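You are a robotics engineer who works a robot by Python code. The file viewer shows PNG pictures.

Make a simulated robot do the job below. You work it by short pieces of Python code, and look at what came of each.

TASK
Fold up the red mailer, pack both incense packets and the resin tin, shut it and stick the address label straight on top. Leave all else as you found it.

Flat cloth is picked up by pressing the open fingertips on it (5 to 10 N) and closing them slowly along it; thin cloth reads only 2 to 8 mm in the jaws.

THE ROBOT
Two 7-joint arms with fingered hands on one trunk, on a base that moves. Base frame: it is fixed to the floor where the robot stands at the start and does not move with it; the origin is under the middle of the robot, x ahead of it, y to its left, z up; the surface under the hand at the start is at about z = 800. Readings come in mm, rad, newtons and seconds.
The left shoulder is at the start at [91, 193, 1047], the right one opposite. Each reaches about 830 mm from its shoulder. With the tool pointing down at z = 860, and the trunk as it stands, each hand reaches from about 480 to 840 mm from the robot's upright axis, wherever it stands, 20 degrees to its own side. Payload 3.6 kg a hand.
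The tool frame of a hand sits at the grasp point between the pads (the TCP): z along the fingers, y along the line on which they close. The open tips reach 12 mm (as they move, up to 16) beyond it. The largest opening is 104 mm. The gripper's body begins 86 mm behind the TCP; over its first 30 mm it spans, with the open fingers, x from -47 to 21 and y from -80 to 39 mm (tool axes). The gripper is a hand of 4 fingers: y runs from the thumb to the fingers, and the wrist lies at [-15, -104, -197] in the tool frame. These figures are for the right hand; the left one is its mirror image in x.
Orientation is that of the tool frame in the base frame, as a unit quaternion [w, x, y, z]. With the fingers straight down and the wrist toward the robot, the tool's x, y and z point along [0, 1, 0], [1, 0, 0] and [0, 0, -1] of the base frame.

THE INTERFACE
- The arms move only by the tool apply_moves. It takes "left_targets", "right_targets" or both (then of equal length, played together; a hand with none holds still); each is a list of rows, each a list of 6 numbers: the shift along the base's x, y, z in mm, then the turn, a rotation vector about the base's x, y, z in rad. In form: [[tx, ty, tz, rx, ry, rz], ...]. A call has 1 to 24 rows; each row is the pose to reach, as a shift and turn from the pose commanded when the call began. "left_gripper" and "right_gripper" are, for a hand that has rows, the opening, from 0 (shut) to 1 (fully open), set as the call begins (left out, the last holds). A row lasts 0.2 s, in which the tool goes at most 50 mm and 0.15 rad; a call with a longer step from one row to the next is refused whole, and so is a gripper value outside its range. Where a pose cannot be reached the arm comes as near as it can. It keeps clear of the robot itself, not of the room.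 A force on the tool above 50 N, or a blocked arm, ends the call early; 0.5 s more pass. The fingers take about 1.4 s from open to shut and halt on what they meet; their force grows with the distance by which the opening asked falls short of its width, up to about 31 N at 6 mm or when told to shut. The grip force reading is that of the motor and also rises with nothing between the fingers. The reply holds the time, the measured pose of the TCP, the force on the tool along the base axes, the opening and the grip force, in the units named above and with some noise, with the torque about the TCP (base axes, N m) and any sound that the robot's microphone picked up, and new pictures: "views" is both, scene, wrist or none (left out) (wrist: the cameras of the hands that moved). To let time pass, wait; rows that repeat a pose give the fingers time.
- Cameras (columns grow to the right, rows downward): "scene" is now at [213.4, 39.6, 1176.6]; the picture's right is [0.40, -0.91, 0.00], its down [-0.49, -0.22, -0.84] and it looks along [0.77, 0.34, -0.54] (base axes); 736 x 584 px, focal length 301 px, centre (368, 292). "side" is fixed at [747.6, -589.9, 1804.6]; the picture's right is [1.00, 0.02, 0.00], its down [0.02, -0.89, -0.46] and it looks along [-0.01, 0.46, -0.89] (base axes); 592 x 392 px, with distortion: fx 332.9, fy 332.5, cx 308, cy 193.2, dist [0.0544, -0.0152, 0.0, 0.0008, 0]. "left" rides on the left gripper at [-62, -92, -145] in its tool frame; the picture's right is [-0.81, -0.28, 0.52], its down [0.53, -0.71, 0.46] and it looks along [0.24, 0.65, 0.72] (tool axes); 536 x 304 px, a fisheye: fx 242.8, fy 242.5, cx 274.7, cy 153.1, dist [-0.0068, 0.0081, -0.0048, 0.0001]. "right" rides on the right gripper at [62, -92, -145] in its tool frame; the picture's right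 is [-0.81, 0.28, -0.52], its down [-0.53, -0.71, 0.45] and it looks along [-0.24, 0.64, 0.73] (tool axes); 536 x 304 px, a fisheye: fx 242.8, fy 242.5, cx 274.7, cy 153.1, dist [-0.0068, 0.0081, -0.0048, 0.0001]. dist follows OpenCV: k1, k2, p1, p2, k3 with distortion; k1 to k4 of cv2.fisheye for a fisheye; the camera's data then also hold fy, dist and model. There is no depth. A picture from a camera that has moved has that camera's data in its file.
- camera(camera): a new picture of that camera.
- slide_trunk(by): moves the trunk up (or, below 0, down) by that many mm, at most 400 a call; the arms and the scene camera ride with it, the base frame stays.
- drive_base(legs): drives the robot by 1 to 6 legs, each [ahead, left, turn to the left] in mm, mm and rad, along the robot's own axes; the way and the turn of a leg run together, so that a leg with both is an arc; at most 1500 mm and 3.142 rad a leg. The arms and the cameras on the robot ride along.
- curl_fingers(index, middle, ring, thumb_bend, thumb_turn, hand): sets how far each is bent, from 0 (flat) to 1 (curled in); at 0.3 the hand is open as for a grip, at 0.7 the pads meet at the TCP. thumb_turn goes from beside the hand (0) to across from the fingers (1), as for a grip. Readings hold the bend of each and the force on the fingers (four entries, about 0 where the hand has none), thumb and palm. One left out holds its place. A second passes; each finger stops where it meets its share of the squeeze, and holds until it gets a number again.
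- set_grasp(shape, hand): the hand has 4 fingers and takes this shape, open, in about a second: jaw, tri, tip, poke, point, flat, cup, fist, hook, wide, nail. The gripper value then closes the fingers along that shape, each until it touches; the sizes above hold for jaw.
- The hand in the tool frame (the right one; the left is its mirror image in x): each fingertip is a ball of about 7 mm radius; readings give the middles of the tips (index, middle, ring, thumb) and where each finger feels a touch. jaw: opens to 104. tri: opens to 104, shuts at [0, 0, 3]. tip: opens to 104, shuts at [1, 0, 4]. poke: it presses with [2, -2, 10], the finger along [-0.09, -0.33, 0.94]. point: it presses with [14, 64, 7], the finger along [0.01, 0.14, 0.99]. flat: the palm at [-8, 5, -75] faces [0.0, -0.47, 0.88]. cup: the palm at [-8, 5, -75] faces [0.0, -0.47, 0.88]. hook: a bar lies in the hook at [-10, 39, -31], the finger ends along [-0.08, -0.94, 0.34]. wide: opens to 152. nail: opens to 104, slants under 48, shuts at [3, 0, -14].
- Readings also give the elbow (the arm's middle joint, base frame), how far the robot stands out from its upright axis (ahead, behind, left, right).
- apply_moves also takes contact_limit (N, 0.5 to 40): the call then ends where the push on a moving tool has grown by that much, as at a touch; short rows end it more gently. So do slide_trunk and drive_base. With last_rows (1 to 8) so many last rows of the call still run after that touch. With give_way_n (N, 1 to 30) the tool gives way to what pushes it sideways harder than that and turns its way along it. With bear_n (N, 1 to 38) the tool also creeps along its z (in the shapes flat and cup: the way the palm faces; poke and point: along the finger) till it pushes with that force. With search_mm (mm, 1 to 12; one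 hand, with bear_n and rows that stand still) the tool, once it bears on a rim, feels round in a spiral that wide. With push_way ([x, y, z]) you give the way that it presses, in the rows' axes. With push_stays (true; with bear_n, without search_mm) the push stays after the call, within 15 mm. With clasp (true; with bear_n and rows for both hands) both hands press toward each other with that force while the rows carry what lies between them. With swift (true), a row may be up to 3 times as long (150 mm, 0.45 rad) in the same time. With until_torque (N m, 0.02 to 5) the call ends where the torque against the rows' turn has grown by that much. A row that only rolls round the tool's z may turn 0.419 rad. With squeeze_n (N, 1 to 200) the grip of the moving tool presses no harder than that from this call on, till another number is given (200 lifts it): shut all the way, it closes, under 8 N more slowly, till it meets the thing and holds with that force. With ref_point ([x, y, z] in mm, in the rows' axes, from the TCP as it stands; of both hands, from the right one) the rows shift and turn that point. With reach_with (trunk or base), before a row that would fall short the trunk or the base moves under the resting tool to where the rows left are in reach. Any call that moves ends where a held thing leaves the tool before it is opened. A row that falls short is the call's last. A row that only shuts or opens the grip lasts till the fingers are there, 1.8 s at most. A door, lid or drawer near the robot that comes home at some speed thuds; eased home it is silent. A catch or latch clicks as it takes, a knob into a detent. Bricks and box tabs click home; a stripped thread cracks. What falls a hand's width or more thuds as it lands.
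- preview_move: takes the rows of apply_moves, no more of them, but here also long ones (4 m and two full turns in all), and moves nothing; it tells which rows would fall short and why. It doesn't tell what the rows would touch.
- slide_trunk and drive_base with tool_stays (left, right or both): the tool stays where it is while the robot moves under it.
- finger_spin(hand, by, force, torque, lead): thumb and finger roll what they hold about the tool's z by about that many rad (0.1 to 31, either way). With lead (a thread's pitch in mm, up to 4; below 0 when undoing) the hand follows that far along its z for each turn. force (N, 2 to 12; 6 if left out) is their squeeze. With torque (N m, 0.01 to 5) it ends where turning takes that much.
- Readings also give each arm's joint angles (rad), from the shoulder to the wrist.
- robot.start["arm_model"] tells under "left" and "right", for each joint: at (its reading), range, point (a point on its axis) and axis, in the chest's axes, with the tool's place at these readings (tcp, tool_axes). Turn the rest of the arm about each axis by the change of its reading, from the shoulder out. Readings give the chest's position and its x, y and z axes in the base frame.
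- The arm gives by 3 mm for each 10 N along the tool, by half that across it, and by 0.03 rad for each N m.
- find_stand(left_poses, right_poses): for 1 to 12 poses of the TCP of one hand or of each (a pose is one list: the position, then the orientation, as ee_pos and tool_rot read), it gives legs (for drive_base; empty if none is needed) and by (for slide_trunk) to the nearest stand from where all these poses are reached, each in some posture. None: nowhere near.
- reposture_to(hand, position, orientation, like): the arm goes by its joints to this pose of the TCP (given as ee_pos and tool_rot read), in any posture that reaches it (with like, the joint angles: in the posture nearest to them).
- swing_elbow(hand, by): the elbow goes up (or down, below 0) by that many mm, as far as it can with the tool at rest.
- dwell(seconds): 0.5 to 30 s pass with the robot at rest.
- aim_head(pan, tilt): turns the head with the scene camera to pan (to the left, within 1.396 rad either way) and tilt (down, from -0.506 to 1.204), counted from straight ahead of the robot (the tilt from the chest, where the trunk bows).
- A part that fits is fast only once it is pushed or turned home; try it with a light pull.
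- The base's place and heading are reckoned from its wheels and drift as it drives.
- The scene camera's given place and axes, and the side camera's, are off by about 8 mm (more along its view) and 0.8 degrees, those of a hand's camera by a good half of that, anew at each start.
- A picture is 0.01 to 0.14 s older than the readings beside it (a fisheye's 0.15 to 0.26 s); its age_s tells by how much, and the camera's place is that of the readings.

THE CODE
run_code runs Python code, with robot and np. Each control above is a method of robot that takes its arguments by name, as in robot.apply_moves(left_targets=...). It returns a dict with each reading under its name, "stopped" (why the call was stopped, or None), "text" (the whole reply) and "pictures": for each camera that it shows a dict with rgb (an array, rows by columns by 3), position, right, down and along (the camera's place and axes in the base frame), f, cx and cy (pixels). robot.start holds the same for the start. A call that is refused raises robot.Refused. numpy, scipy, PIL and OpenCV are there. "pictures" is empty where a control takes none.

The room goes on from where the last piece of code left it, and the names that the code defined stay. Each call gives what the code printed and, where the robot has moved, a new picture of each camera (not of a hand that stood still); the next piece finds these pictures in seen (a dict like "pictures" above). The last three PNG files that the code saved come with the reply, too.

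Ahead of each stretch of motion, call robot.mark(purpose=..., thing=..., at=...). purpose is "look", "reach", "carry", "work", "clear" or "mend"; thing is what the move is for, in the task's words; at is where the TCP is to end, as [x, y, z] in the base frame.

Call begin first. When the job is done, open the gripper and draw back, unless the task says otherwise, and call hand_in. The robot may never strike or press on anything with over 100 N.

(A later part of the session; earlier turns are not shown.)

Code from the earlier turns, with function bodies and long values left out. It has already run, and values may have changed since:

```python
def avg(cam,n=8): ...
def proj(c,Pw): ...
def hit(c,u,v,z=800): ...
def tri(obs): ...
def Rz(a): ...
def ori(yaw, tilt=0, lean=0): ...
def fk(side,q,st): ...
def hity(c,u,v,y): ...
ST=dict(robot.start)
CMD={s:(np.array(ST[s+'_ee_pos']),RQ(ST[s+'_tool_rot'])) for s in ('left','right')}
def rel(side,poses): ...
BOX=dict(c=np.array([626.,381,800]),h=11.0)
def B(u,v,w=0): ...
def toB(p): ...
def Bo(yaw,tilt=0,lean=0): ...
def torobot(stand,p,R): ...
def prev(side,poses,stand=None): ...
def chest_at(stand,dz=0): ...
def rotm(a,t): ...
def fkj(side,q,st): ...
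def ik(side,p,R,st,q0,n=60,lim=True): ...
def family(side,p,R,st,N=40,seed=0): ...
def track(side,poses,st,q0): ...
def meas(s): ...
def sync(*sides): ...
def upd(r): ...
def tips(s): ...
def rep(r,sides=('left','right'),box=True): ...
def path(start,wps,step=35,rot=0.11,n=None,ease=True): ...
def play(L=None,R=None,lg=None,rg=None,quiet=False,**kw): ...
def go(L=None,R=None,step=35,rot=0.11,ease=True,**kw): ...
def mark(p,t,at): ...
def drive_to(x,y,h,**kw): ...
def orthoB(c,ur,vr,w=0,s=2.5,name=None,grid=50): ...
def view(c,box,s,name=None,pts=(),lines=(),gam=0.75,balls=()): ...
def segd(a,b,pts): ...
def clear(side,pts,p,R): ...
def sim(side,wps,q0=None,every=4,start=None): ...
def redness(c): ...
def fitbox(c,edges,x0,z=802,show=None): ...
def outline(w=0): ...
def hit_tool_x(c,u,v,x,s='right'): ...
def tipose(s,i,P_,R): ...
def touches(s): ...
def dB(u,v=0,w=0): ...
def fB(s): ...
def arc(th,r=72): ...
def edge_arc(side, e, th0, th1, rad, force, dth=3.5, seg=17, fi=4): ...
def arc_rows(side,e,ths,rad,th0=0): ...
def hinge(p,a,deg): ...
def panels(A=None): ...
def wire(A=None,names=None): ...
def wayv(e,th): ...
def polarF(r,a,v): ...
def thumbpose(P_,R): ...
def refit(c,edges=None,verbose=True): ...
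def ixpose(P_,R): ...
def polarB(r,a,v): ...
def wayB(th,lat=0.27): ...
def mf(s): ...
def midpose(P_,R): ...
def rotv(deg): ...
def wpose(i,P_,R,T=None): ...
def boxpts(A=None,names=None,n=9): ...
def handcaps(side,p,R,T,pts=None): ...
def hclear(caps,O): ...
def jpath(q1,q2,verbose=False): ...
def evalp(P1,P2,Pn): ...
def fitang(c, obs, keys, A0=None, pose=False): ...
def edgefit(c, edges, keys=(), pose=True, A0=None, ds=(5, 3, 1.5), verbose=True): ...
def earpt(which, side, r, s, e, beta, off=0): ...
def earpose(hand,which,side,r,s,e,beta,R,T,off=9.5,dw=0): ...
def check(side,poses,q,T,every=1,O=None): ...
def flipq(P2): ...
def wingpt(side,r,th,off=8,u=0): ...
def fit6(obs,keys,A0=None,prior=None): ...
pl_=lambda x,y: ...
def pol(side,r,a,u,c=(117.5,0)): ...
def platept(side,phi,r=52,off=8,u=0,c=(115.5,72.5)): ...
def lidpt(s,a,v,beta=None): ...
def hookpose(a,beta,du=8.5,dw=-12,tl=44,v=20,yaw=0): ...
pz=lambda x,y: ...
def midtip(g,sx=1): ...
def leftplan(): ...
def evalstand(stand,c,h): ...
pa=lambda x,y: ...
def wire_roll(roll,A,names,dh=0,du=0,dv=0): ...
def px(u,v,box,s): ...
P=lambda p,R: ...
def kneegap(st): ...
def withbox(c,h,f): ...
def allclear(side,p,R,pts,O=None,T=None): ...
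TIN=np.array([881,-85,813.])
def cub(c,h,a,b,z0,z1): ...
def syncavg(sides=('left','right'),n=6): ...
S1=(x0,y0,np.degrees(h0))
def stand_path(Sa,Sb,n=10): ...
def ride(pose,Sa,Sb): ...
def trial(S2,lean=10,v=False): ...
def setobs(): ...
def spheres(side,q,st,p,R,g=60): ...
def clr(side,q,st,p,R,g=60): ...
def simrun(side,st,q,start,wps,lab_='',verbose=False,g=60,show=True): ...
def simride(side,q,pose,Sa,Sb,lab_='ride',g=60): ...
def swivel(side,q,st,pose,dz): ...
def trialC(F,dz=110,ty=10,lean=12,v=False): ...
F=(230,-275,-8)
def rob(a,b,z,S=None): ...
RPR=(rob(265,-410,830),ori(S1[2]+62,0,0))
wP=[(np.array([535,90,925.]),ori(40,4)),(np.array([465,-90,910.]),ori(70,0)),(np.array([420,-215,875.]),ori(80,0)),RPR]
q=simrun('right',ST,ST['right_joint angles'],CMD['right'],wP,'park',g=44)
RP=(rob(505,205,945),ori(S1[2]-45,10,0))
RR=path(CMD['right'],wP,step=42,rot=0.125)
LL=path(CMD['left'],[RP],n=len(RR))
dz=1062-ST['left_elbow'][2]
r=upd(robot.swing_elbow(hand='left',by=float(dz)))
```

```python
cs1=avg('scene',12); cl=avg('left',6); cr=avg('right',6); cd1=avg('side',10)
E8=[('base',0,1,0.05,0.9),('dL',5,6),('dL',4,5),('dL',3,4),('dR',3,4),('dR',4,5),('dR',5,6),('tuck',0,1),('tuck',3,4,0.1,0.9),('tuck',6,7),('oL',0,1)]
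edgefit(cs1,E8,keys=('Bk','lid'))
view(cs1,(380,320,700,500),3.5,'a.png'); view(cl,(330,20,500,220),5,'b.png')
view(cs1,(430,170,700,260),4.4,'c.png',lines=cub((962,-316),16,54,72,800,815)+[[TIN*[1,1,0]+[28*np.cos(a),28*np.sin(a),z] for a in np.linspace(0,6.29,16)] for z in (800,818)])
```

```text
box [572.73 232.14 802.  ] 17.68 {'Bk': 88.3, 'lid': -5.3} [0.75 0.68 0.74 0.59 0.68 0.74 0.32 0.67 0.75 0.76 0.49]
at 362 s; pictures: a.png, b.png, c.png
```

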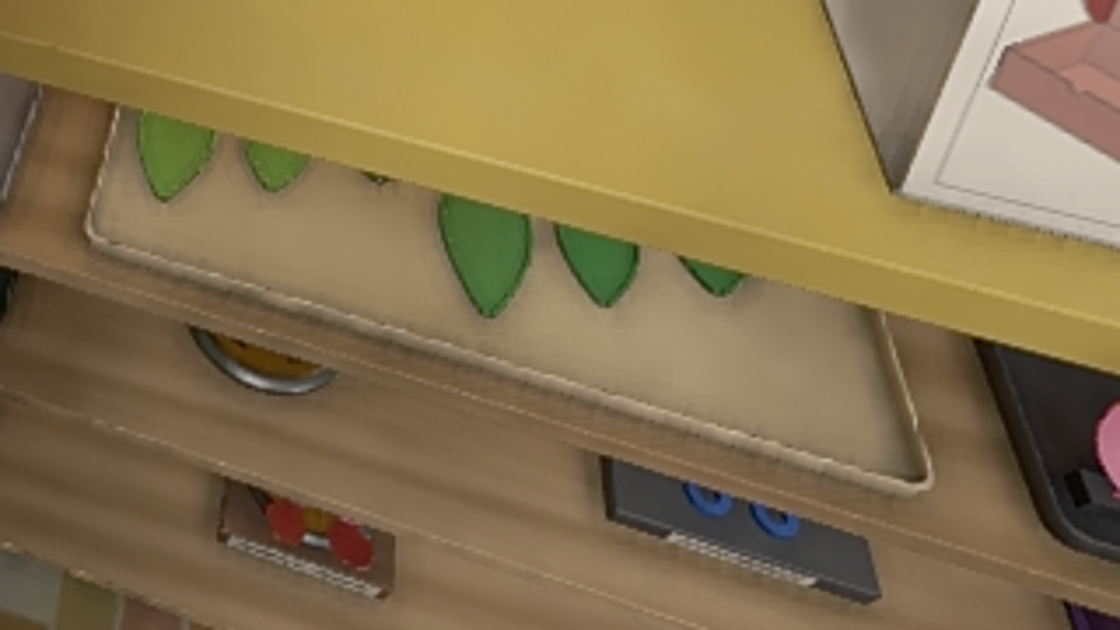

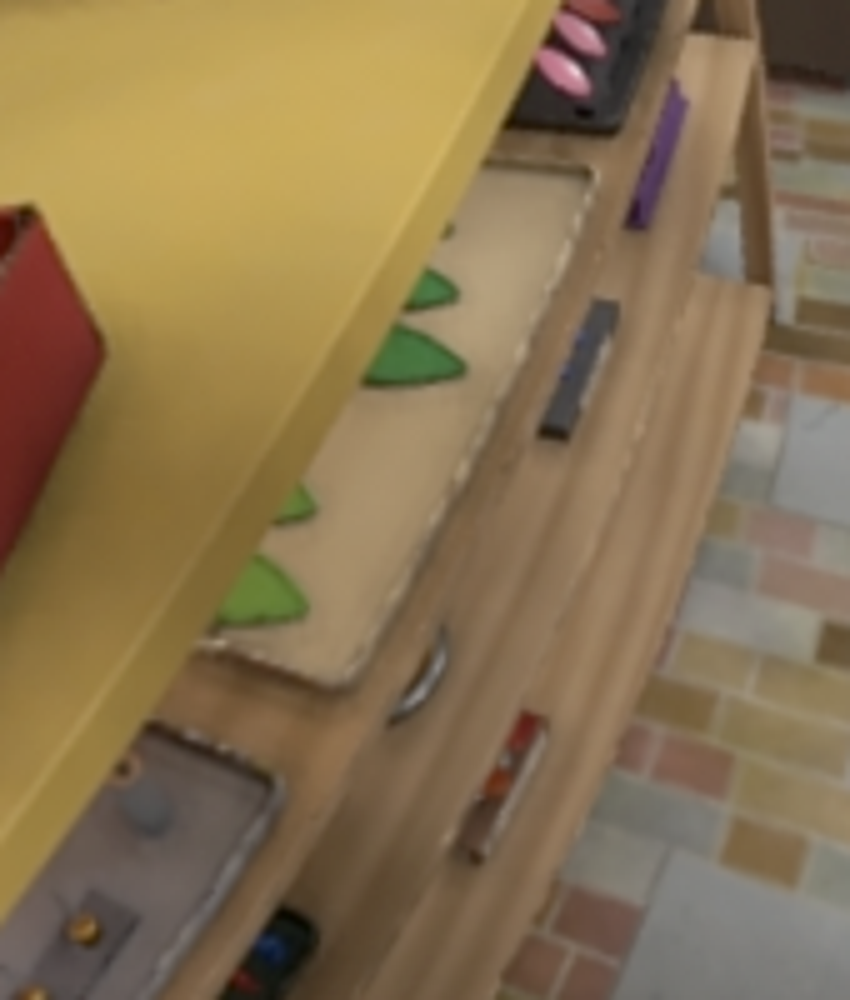

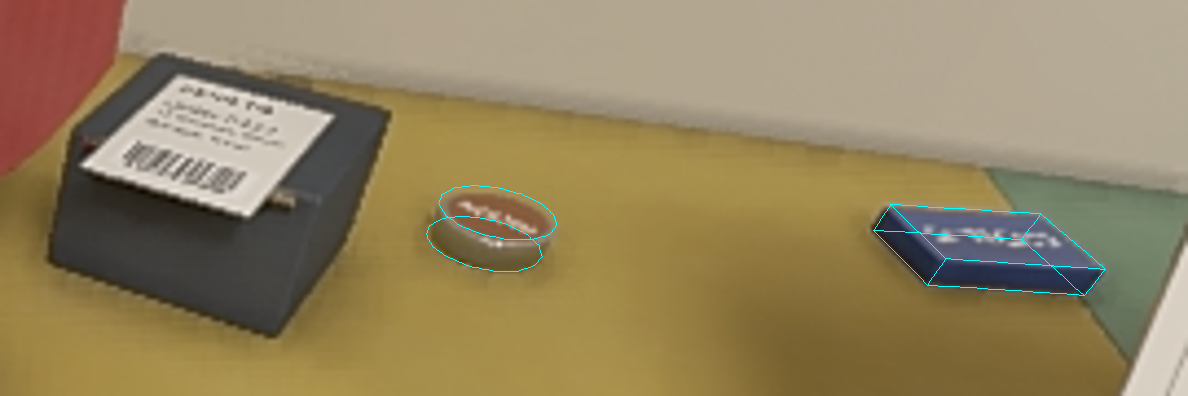

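```python
for nm,a,b in (('tray L',(90,240),(345,688)),('tray R',(927,488),(597,172)),('grey L',(607,515),(568,436)),('grey R',(880,594),(618,302)),('red L',(222,540),(482,862))):
    p,e=tri([(cs1,*px(*a,(380,320),3.5)),(cl,*px(*b,(330,20),5))]); print(nm,p.round(0),e,'inside table edge by',round(p[0]-(461.5-0.096*p[1])))
    if nm in('tray R','grey R'):
        uv={'tray R':(880,530),'grey R':(740,628)}[nm]; s=hit(cs1,*px(*uv,(380,320),3.5),p[2]-12); print('   shelf edge',s.round(0),round(s[0]-(461.5-0.096*s[1])))
```

```text
tray L [488.  88. 597.] [4.5, 4.5] inside table edge by 35
tray R [ 532. -338.  588.] [4.8, 4.8] inside table edge by 38
   shelf edge [ 502. -319.  576.] 10
grey L [ 546. -261.  410.] [7.2, 7.2] inside table edge by 60
grey R [ 565. -415.  408.] [6.4, 6.4] inside table edge by 64
   shelf edge [ 509. -338.  396.] 15
red L [548. -66.  84.] [8.6, 8.6] inside table edge by 80
at 362 s; pictures: none, as the robot has not moved
```

```python
mark('reach','resin tin',TIN)
r=drive_to(*F)
cs=avg('scene',8); view(cs,(0,0,736,584),1.6,'a.png',lines=[[TIN*[1,1,0]+[28*np.cos(a),28*np.sin(a),z] for a in np.linspace(0,6.29,16)] for z in (800,818)]+wire(None,['F','Bk','lid','oR']))
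```

```text
left: t=364.8 p=[ 762.1 -142.7  946.2] box=[  66.6 -414.6  144.2] err=[0. 0. 0.] 0.000 F=[-0.3, 0.6, 0.2] gap=77.4 g=0.0 ff=[0.0, 0.0, 0.1, 0.0, 0.0, 0.1]
     q=[2.262, 1.3, -1.391, 2.056, 1.728, -0.963, -0.028] elbow=[492.9, 176.9, 1058.3]
 right: t=364.8 p=[ 443.9 -723.6  828.6] box=[-413.  -871.5   26.6] err=[0. 0. 0.] 0.000 F=[-0.9, 0.1, -0.6] gap=45.0 g=0.0 ff=[0.0, 0.0, 0.0, 0.0, 0.0, 0.0]
     q=[2.246, 2.159, -1.663, 2.103, 2.121, -1.29, -1.229] elbow=[119.4, -737.4, 1034.1]
[232.2, -280.5, -0.128] [575.0, 289.0, 554.0, 592.0]
at 365 s; pictures: scene, right, left, side, a.png
```

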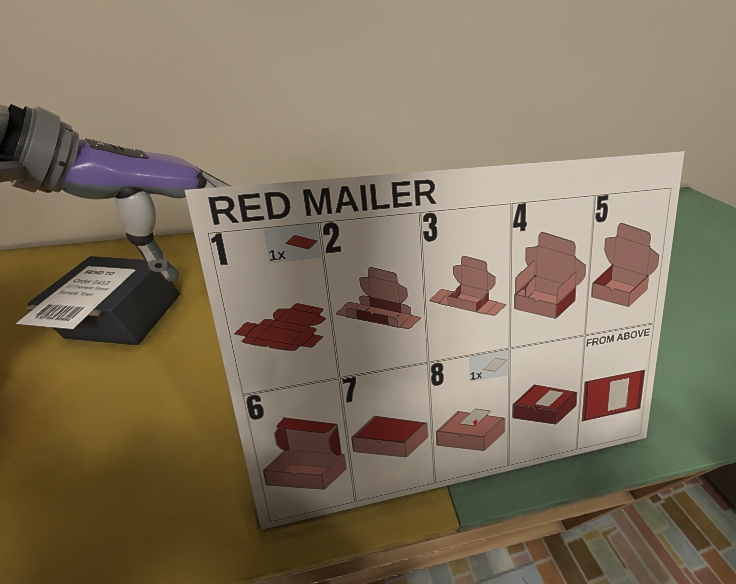

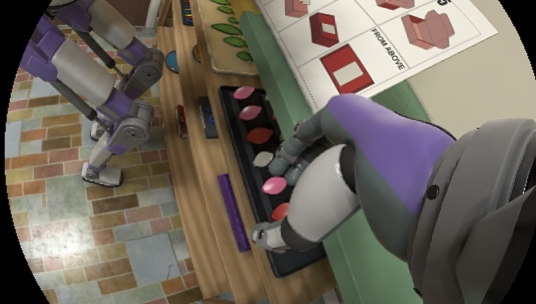

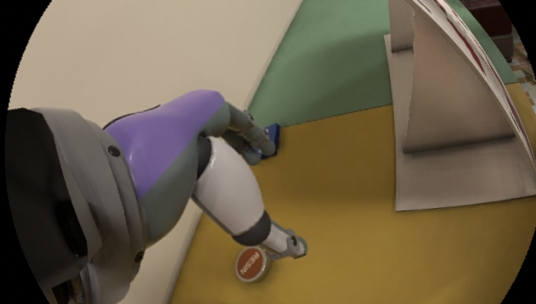

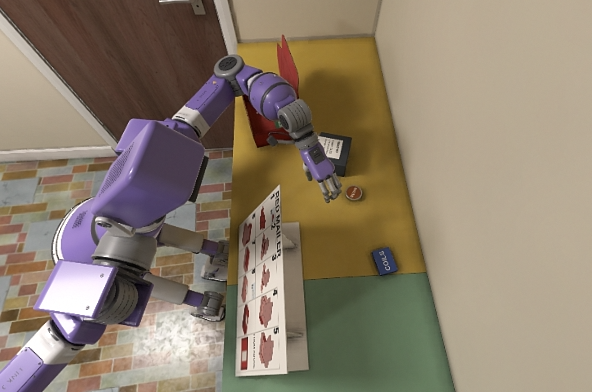

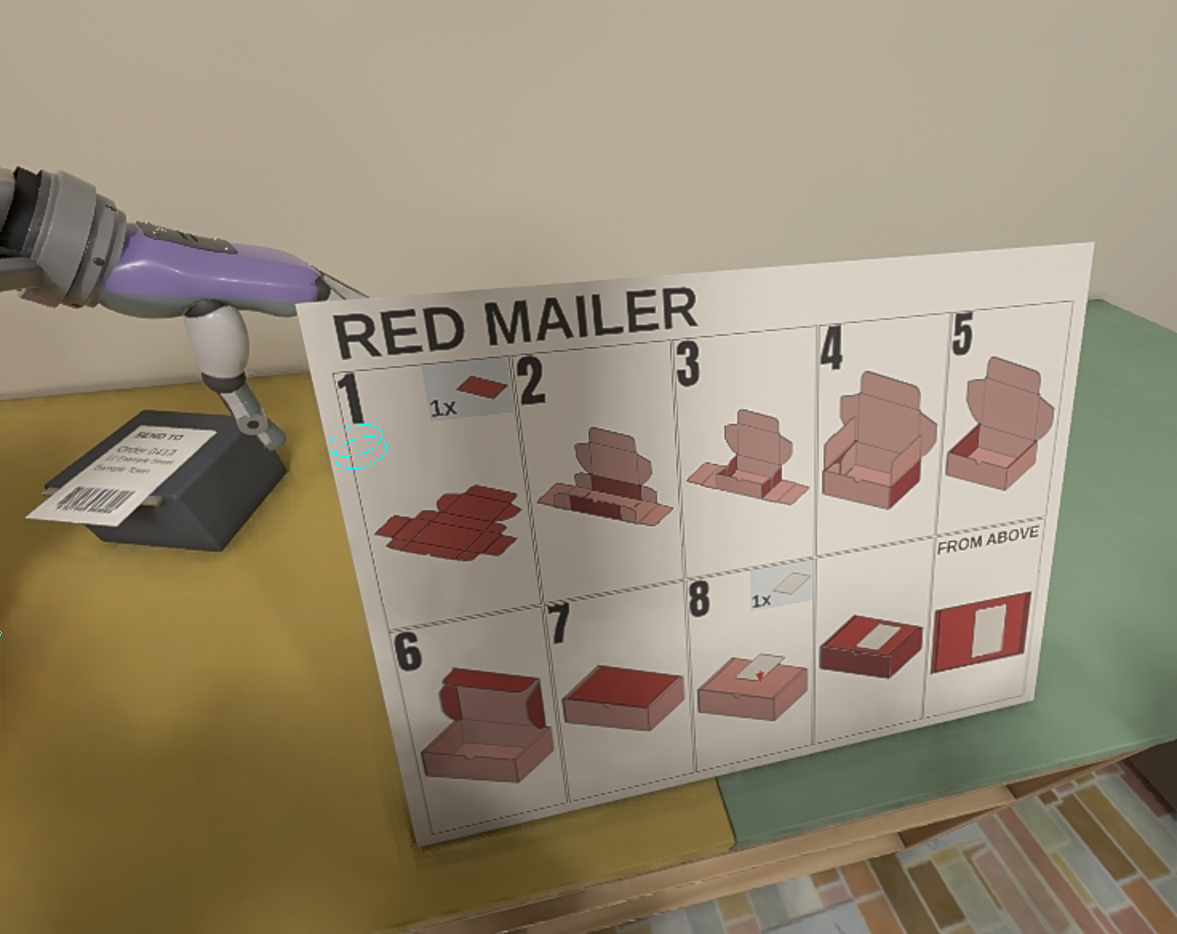

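```python
csF=avg('scene',20); cl=avg('left',8); crF=avg('right',10)
view(csF,(425,320,665,470),5,'a.png',gam=0.9)
view(cl,(200,100,340,300),5,'b.png',lines=[[TIN*[1,1,0]+[28*np.cos(a),28*np.sin(a),z] for a in np.linspace(0,6.29,16)] for z in (800,817)]+cub((962,-316),16,54,72,800,815))
view(csF,(0,240,200,360),6,'c.png',gam=0.7)
print('block FR bottom now',hit(csF,*px(221,550,(0,0),1.6),800).round(1),'before',hit(cs1,*px(277,338,(430,170),4.4),800).round(1))
print('card BL now',hit(csF,*px(419,846,(0,0),1.6),802).round(1),'before',hit(cs1,*px(902,191,(380,320),3.5),802).round(1))
```

```text
block FR bottom now [751.8   9.4 800. ] before [747.8   2.9 800. ]
card BL now [ 511.9 -208.2  802. ] before [ 510.4 -212.4  802. ]
at 365 s; pictures: a.png, b.png, c.png
```

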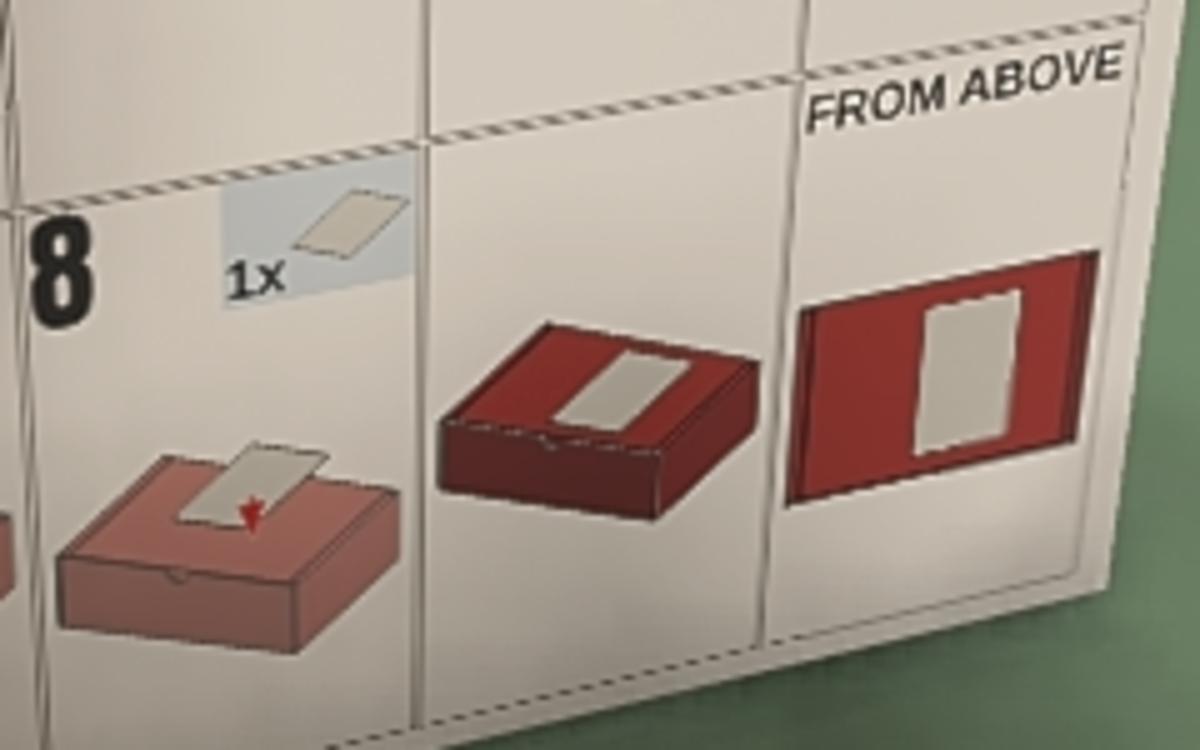

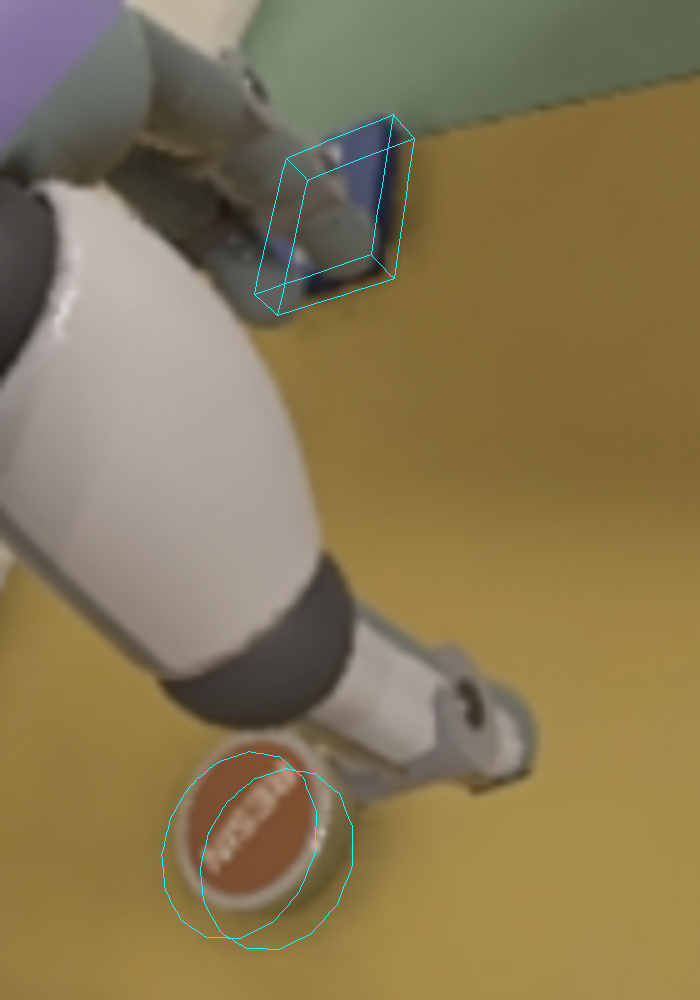

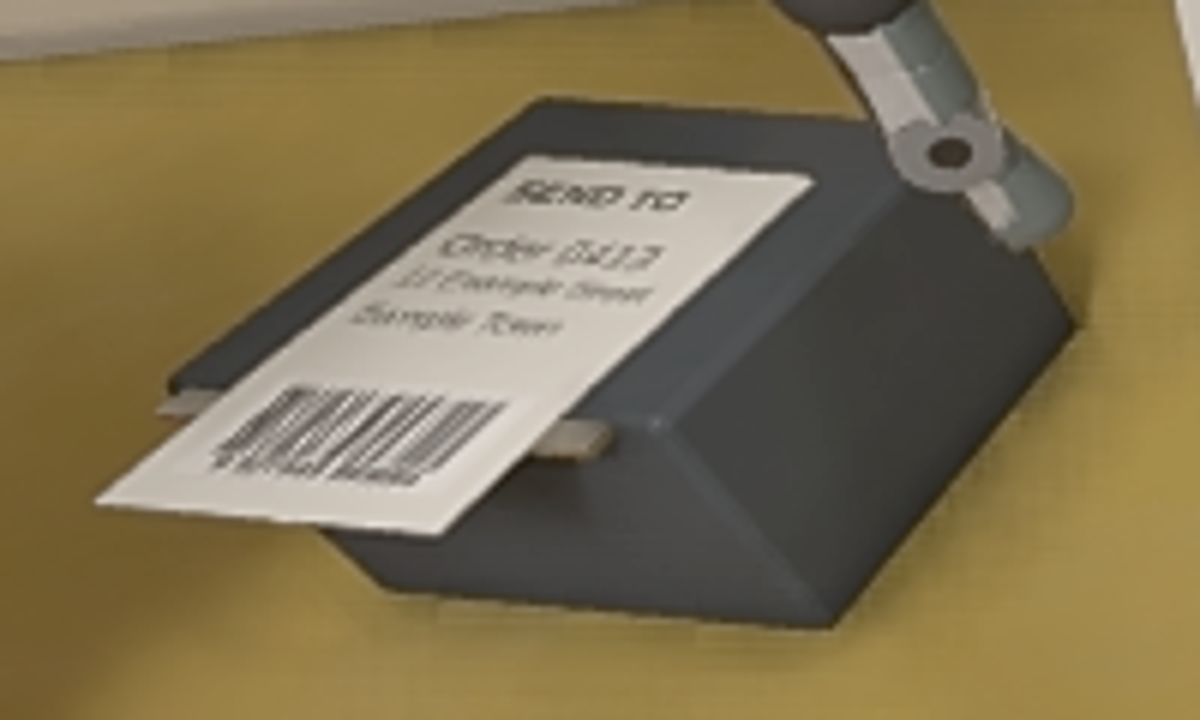

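```python
import cv2
Hh=cv2.getPerspectiveTransform(np.float32([(802,310),(1099,251),(1075,441),(786,507)]),np.float32([(76,118.5),(76,-118.5),(-76,-118.5),(-76,118.5)]))
print(cv2.perspectiveTransform(np.float32([[(926,308),(1022,289),(1009,436),(913,457)]]),Hh).round(1))
for z in (813,816,819):
    P_=np.array([hit(cl,*px(*uv,(200,100),5),z) for uv in [(175,838),(205,755),(262,730),(316,760),(330,808),(300,882),(240,909),(192,888)]])
    A=np.c_[2*P_[:,:2],np.ones(len(P_))]; s=np.linalg.lstsq(A,(P_[:,:2]**2).sum(1),rcond=None)[0]; print(z,s[:2].round(1),np.sqrt(s[2]+s[0]**2+s[1]**2).round(1))
print('coils corners',hit(cl,*px(384,277,(200,100),5),800).round(1),hit(cl,*px(403,140,(200,100),5),800).round(1),cub((962,-316),16,54,72,800,815)[1])
print('card foot corner, wrist now',hit(cl,396,210.5,803).round(1),' scene before',hit(cs1,604,286,803).round(1))
# own fingertips as a check of the camera
p,R=meas('left'); print([proj(cl,p+R@np.array(t)).round(1) for t in ST['left_fingertips']], px(498,735,(200,100),5),px(342,245,(200,100),5))
```

```text
[[[ 58.4  20.4]
  [ 58.1 -57.1]
  [-59.2 -60.5]
  [-58.7  18.8]]]
813 [884.2 -93.4] 27.8
816 [881.4 -93.4] 27.5
819 [878.6 -93.3] 27.2
coils corners [ 931.4 -289.8  800. ] [ 951.9 -358.2  800. ] [array([ 945.97, -358.05,  800.  ]), array([ 997.88, -343.16,  800.  ]), array([ 978.03, -273.95,  800.  ]), array([ 926.12, -288.84,  800.  ]), array([ 945.97, -358.05,  800.  ])]
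card foot corner, wrist now [ 704.9 -197.2  803. ]  scene before [ 694.4 -192.9  803. ]
[array([266.9, 150.5]), array([252.5, 161.6]), array([234.3, 169.3]), array([296.6, 256.2])] (299.1, 246.5) (267.9, 148.5)
at 365 s; pictures: none, as the robot has not moved
```

```python
DR=np.array([3.,5.,0]); BOX['c']=BOX['c']+DR; setobs()
TIN=np.array([882,-87,814.]); Rt=ori(5,0,0)
w1=[(TIN+[-22,-14,85],ori(-8,2,0)),(TIN+[-2,-2,45],Rt)]
q=simrun('left',ST,ST['left_joint angles'],CMD['left'],w1+[(TIN,Rt)],'to tin',g=80)
r=go(L=w1,rot=0.125,lg=84/152)
cl=avg('left',8); cd=avg('side',8)
p,R=meas('left'); TP=[p+R@np.array(t) for t in ST['left_fingertips']]
ring=lambda c,z:[np.array([c[0]+27.5*np.cos(a),c[1]+27.5*np.sin(a),z]) for a in np.linspace(0,6.29,20)]
view(cl,(180,80,400,304),4.5,'b.png',lines=[ring(TIN,800),ring(TIN,817)],balls=TP)
view(cd,(320,160,390,220),14,'a.png',lines=[ring(TIN+[8,13,0]-DR,817)],balls=[t+[8,13,0]-DR for t in TP])
```

```text
to tin True 11 {'card': 62, 'blk': 48, 'hd': 413, 'armbox': 28, 'handbox': 148, 'tab': 115, 'wall': 418, 'lim': 47} q [ 2.1  1.  -1.6  1.8  1.  -1.2  1.1] el [ 571.  122. 1033.]
  >> left joints allow a turn about the tool's z of: [2.094, -2.269]
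 left: t=367.3 p=[878.9 -88.9 858.5] box=[ 189.9 -402.7   56.5] err=[-1.1  0.1 -0.5] 0.004 F=[0.7, -0.9, 0.0] gap=82.1 g=0.1 ff=[0.0, 0.0, 0.0, 0.1, 0.0, 0.0]
     q=[2.185, 1.007, -1.534, 1.766, 1.028, -1.251, 1.054] elbow=[570.4, 122.2, 1047.4]
at 367 s; pictures: scene, left, side, b.png, a.png
```

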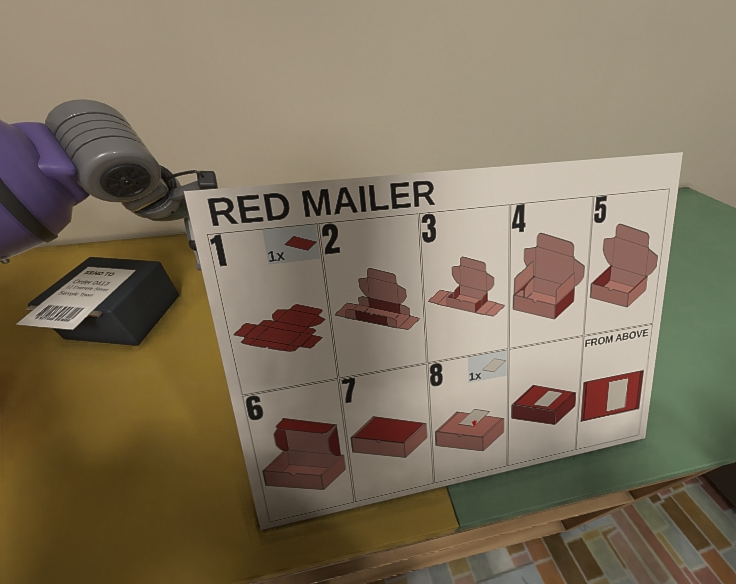

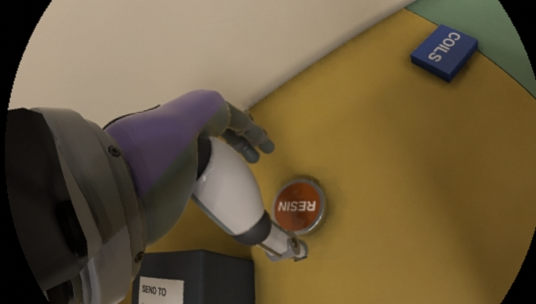

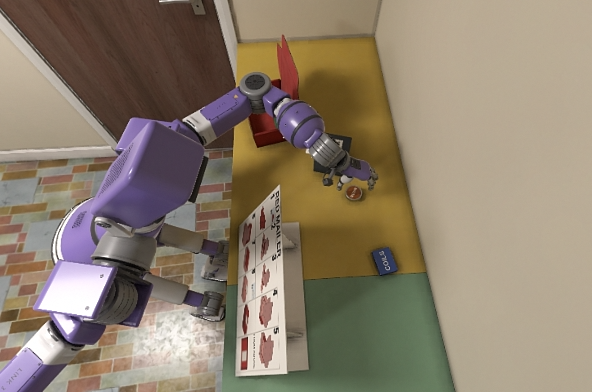

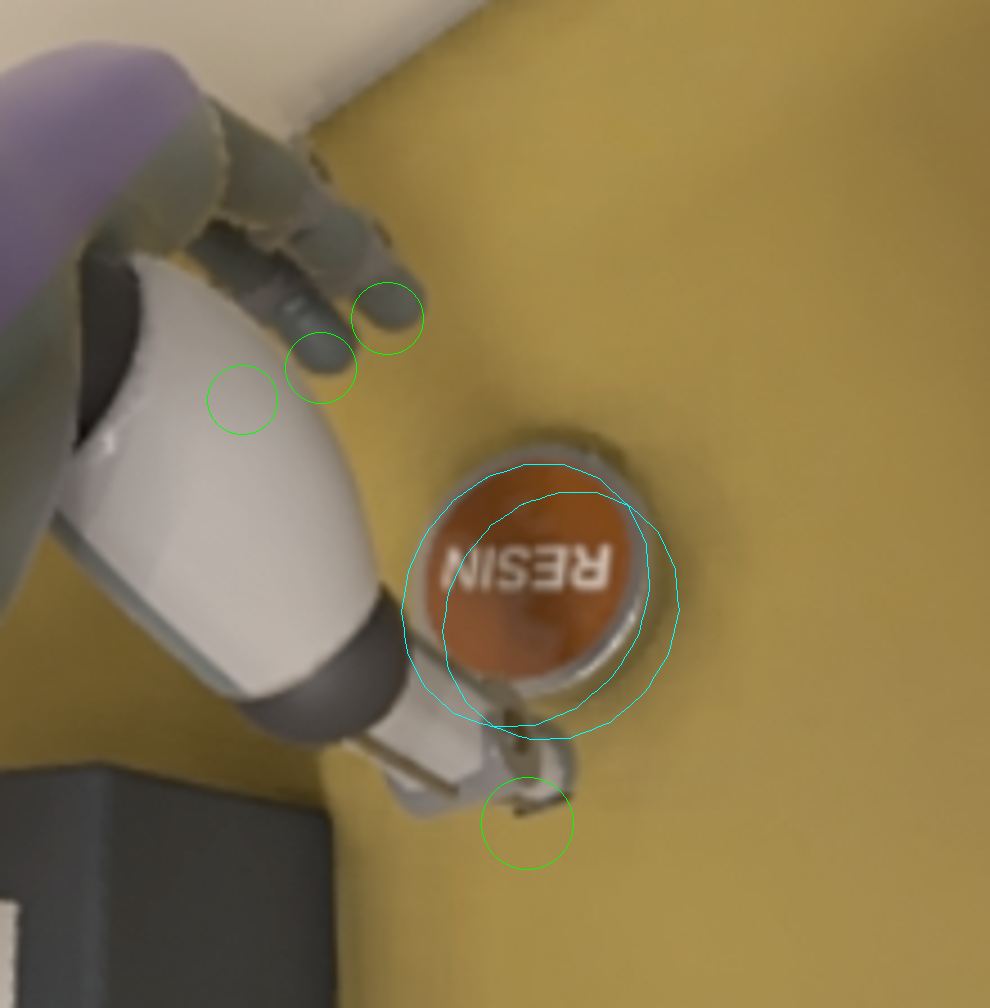

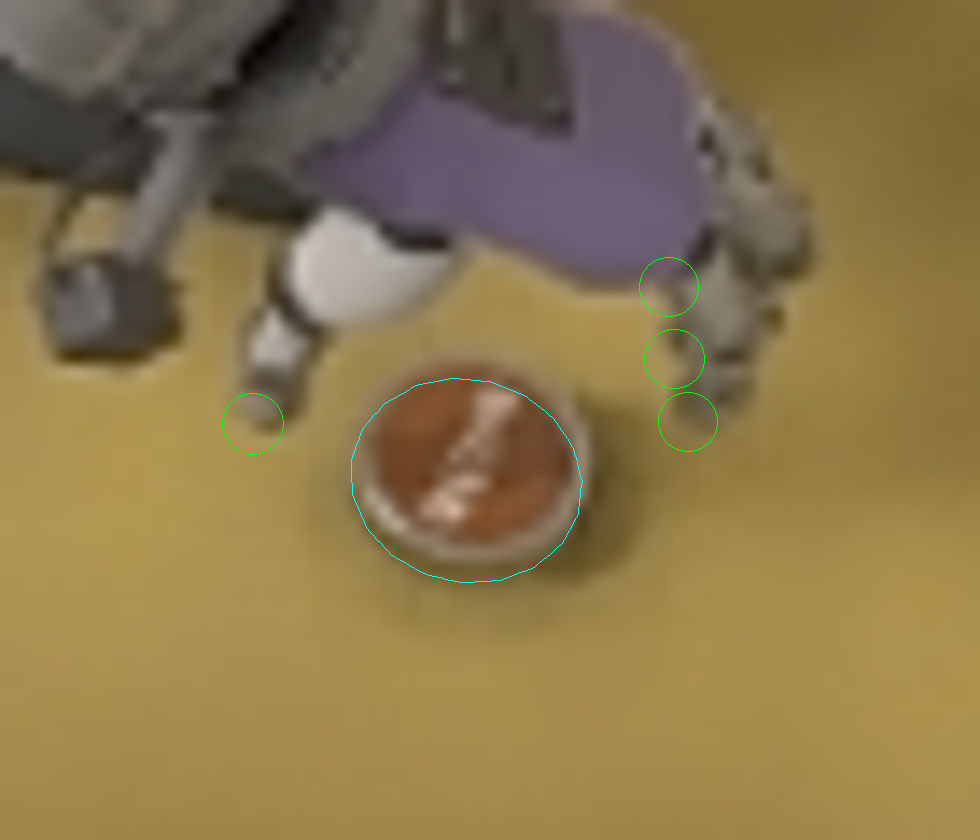

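```python
Rt=ori(5,3,0); PT=TIN-Rt@np.array([1.5,0,0]); PT[2]=814
r=go(L=[(PT,Rt)],step=16,quiet=True)
r=play(L=[(PT,Rt)]*2,lg=0,squeeze_n=10)
print(ST['left_fingertips'])
wt=[(PT+[-6,-6,70],Rt),(np.array([730,-78,925.]),ori(-20,0,0)),(np.array([600,30,928.]),ori(-50,0,0)),(B(-42,-62,110),Bo(-82,6,0))]
Pt=(B(-28,-53,21),Bo(-88,14))
q=simrun('left',ST,ST['left_joint angles'],CMD['left'],wt+[Pt],'to box',verbose=True)
```

```text
>> left joints allow a turn about the tool's z of: [2.269, -2.443]
 left: t=371.0 p=[882.4 -88.6 814.2] box=[ 193.3 -403.5   12.2] err=[ 0.3 -0.1  0.2] 0.007 F=[-0.2, -0.2, 1.7] gap=47.9 g=10.2 ff=[5.4, 3.8, 0.0, 0.0, 10.8, 0.1]
     q=[2.115, 1.019, -1.599, 1.792, 0.883, -1.138, 1.155] elbow=[566.2, 124.9, 1029.8]
     left_mean force [-0.1, -0.04, 0.94]
     left_touch [[-4.5, 26.8, 4.7], [8.9, 27.0, 4.2], None, [-1.0, -26.7, 3.9]]
[[-7.0, 31.6, 4.6], [10.8, 32.0, 3.5], [28.2, 26.1, 0.4], [-1.3, -31.3, 2.6]]
0 True [881. -91. 840.] [ 568.  124. 1040.] [ 2.2  1.  -1.6  1.8  0.9 -1.2  1.1] {'card': 109, 'blk': 62, 'hd': 490, 'armbox': 38, 'handbox': 161, 'tab': 137, 'wall': 477, 'lim': 71}
1 True [880. -93. 864.] [ 568.  124. 1049.] [ 2.2  1.  -1.6  1.8  1.  -1.2  1.1] {'card': 102, 'blk': 64, 'hd': 490, 'armbox': 47, 'handbox': 168, 'tab': 161, 'wall': 478, 'lim': 70}
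2 True [877. -94. 882.] [ 567.  125. 1056.] [ 2.2  1.  -1.5  1.8  1.  -1.3  1.1] {'card': 98, 'blk': 63, 'hd': 490, 'armbox': 55, 'handbox': 175, 'tab': 176, 'wall': 477, 'lim': 69}
3 True [869. -94. 893.] [ 561.  131. 1060.] [ 2.3  1.  -1.5  1.8  1.  -1.3  1. ] {'card': 100, 'blk': 61, 'hd': 481, 'armbox': 61, 'handbox': 172, 'tab': 180, 'wall': 470, 'lim': 67}
4 True [847. -92. 904.] [ 546.  143. 1063.] [ 2.3  1.1 -1.5  1.9  1.1 -1.3  1. ] {'card': 79, 'blk': 55, 'hd': 463, 'armbox': 66, 'handbox': 162, 'tab': 183, 'wall': 455, 'lim': 59}
5 True [813. -89. 913.] [ 523.  160. 1064.] [ 2.3  1.2 -1.5  2.   1.2 -1.3  0.9] {'card': 55, 'blk': 54, 'hd': 438, 'armbox': 73, 'handbox': 149, 'tab': 185, 'wall': 437, 'lim': 48}
6 True [773. -85. 921.] [ 495.  177. 1064.] [ 2.3  1.3 -1.5  2.2  1.3 -1.3  0.8] {'card': 50, 'blk': 64, 'hd': 410, 'armbox': 88, 'handbox': 140, 'tab': 185, 'wall': 417, 'lim': 36}
7 True [734. -79. 925.] [ 464.  191. 1062.] [ 2.3  1.4 -1.5  2.3  1.4 -1.3  0.7] {'card': 70, 'blk': 70, 'hd': 386, 'armbox': 97, 'handbox': 135, 'tab': 183, 'wall': 400, 'lim': 25}
8 True [702. -68. 926.] [ 428.  203. 1057.] [ 2.4  1.5 -1.4  2.3  1.5 -1.2  0.5] {'card': 105, 'blk': 71, 'hd': 364, 'armbox': 109, 'handbox': 129, 'tab': 178, 'wall': 385, 'lim': 18}
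9 True [668. -46. 927.] [ 382.  212. 1050.] [ 2.4  1.7 -1.4  2.4  1.6 -1.2  0.3] {'card': 128, 'blk': 65, 'hd': 347, 'armbox': 115, 'handbox': 123, 'tab': 177, 'wall': 373, 'lim': 14}
10 True [637. -17. 928.] [ 334.  214. 1041.] [ 2.4  1.8 -1.4  2.4  1.8 -1.2  0. ] {'card': 143, 'blk': 61, 'hd': 341, 'armbox': 115, 'handbox': 109, 'tab': 184, 'wall': 368, 'lim': 14}
11 True [611.  13. 928.] [ 298.  210. 1033.] [ 2.4  2.  -1.4  2.3  1.9 -1.3 -0.3] {'card': 159, 'blk': 73, 'hd': 342, 'armbox': 112, 'handbox': 81, 'tab': 194, 'wall': 370, 'lim': 19}
12 True [593.  44. 928.] [ 275.  204. 1025.] [ 2.4  2.  -1.4  2.2  2.  -1.3 -0.5] {'card': 183, 'blk': 91, 'hd': 345, 'armbox': 105, 'handbox': 54, 'tab': 202, 'wall': 373, 'lim': 27}
13 True [577.  83. 926.] [ 255.  198. 1018.] [ 2.4  2.1 -1.4  2.1  2.1 -1.4 -0.7] {'card': 221, 'blk': 110, 'hd': 342, 'armbox': 103, 'handbox': 38, 'tab': 209, 'wall': 370, 'lim': 38}
14 True [565. 121. 922.] [ 248.  195. 1013.] [ 2.5  2.1 -1.5  2.   2.2 -1.5 -0.9] {'card': 259, 'blk': 127, 'hd': 321, 'armbox': 99, 'handbox': 42, 'tab': 204, 'wall': 342, 'lim': 44}
15 True [557. 150. 918.] [ 248.  195. 1011.] [ 2.5  2.1 -1.5  1.9  2.2 -1.6 -1.1] {'card': 289, 'blk': 136, 'hd': 298, 'armbox': 93, 'handbox': 35, 'tab': 199, 'wall': 320, 'lim': 41}
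16 True [555. 165. 912.] [ 252.  197. 1010.] [ 2.5  2.1 -1.5  1.8  2.2 -1.6 -1.2] {'card': 296, 'blk': 140, 'hd': 286, 'armbox': 87, 'handbox': 34, 'tab': 193, 'wall': 307, 'lim': 36}
17 True [555. 171. 900.] [ 254.  197. 1007.] [ 2.5  2.1 -1.6  1.7  2.2 -1.6 -1.3] {'card': 296, 'blk': 138, 'hd': 278, 'armbox': 80, 'handbox': 27, 'tab': 180, 'wall': 299, 'lim': 36}
18 True [557. 175. 877.] [ 256.  197. 1003.] [ 2.5  2.1 -1.7  1.7  2.3 -1.6 -1.4] {'card': 295, 'blk': 132, 'hd': 272, 'armbox': 72, 'handbox': 18, 'tab': 161, 'wall': 290, 'lim': 38}
19 True [560. 177. 851.] [260. 197. 999.] [ 2.5  2.1 -1.8  1.6  2.3 -1.6 -1.5] {'card': 294, 'blk': 123, 'hd': 268, 'armbox': 62, 'handbox': 13, 'tab': 134, 'wall': 281, 'lim': 40}
20 True [565. 178. 823.] [268. 199. 994.] [ 2.5  2.1 -1.9  1.6  2.3 -1.6 -1.6] {'card': 293, 'blk': 116, 'hd': 266, 'armbox': 50, 'handbox': 4, 'tab': 102, 'wall': 275, 'lim': 43}
to box True 21 {'card': 50, 'blk': 54, 'hd': 266, 'armbox': 38, 'handbox': 4, 'tab': 102, 'wall': 275, 'lim': 14} q [ 2.5  2.1 -1.9  1.6  2.3 -1.6 -1.6] el [268. 199. 994.]
at 371 s; pictures: scene, left, side
```

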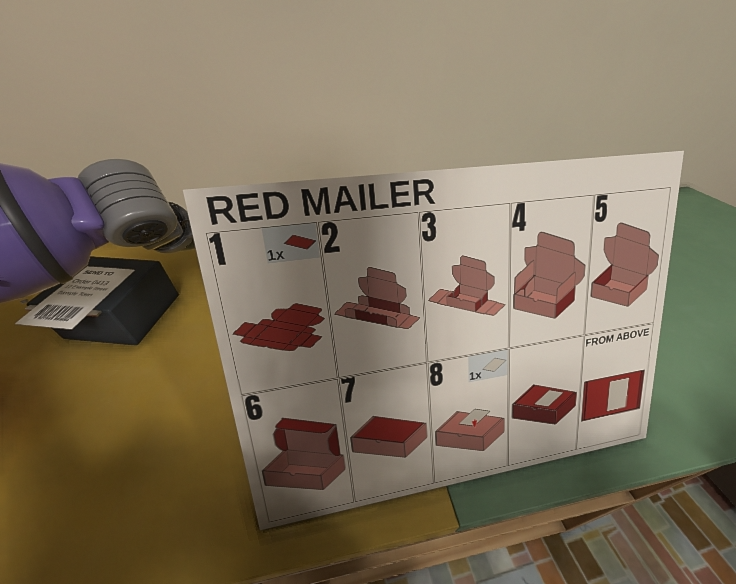

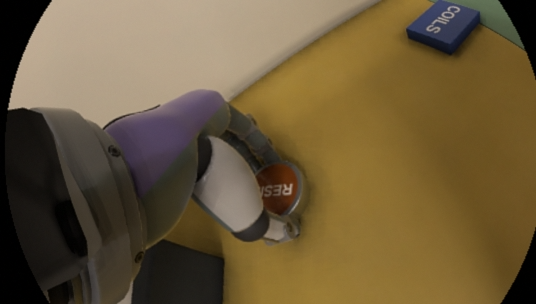

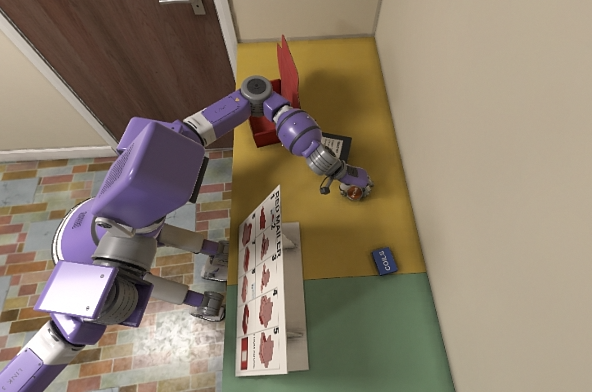

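```python
wt=[(PT+[-6,-6,70],Rt),(np.array([735,-72,928.]),ori(-28,0,0)),(np.array([605,38,930.]),ori(-58,2,0)),(B(-33,-56,100),Bo(-88,9,0))]
q=simrun('left',ST,ST['left_joint angles'],CMD['left'],wt,'to box')
print(robot.preview_move(left_targets=rel('left',path(CMD['left'],wt+[Pt],rot=0.125)))['text'][:60])
mark('carry','resin tin',Pt[0])
r=go(L=wt,rot=0.125)
cl=avg('left',6); cd=avg('side',8)
p,R=meas('left'); TP=[p+R@np.array(t) for t in ST['left_fingertips']]
view(cl,(0,0,536,304),2.2,'b.png',lines=wire(None,['F','oR','base']),balls=TP,gam=0.7)
SO=np.array([8,13,0])-DR+[3,5,0]
view(cd,(220,50,320,160),9,'a.png',lines=[[np.array(x)+SO for x in l] for l in wire(None,['F','oR','iR'])],balls=[t+SO for t in TP])
```

```text
to box True 19 {'card': 62, 'blk': 56, 'hd': 276, 'armbox': 38, 'handbox': 28, 'tab': 136, 'wall': 293, 'lim': 22} q [ 2.4  2.1 -1.6  1.7  2.3 -1.7 -1.4] el [ 268.  202. 1016.]
every row is in reach
left fingertips at the last pose, as n
  >> left joints allow a turn about the tool's z of: [1.745, -4.887]
 left: t=375.2 p=[561.2 175.  902.4] box=[-32.7 -54.8 100.4] err=[-0.1  1.2  0.4] 0.005 F=[0.4, -0.2, -0.1] gap=47.4 g=9.8 ff=[5.7, 4.1, 0.0, 0.1, 9.1, 0.0]
     q=[2.44, 2.054, -1.56, 1.662, 2.285, -1.695, -1.353] elbow=[274.2, 204.4, 1018.2]
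     left_touch [[-4.0, 27.0, 4.3], [8.9, 27.3, 4.0], None, [-1.3, -27.2, 1.9]]
at 375 s; pictures: scene, left, side, b.png, a.png
```

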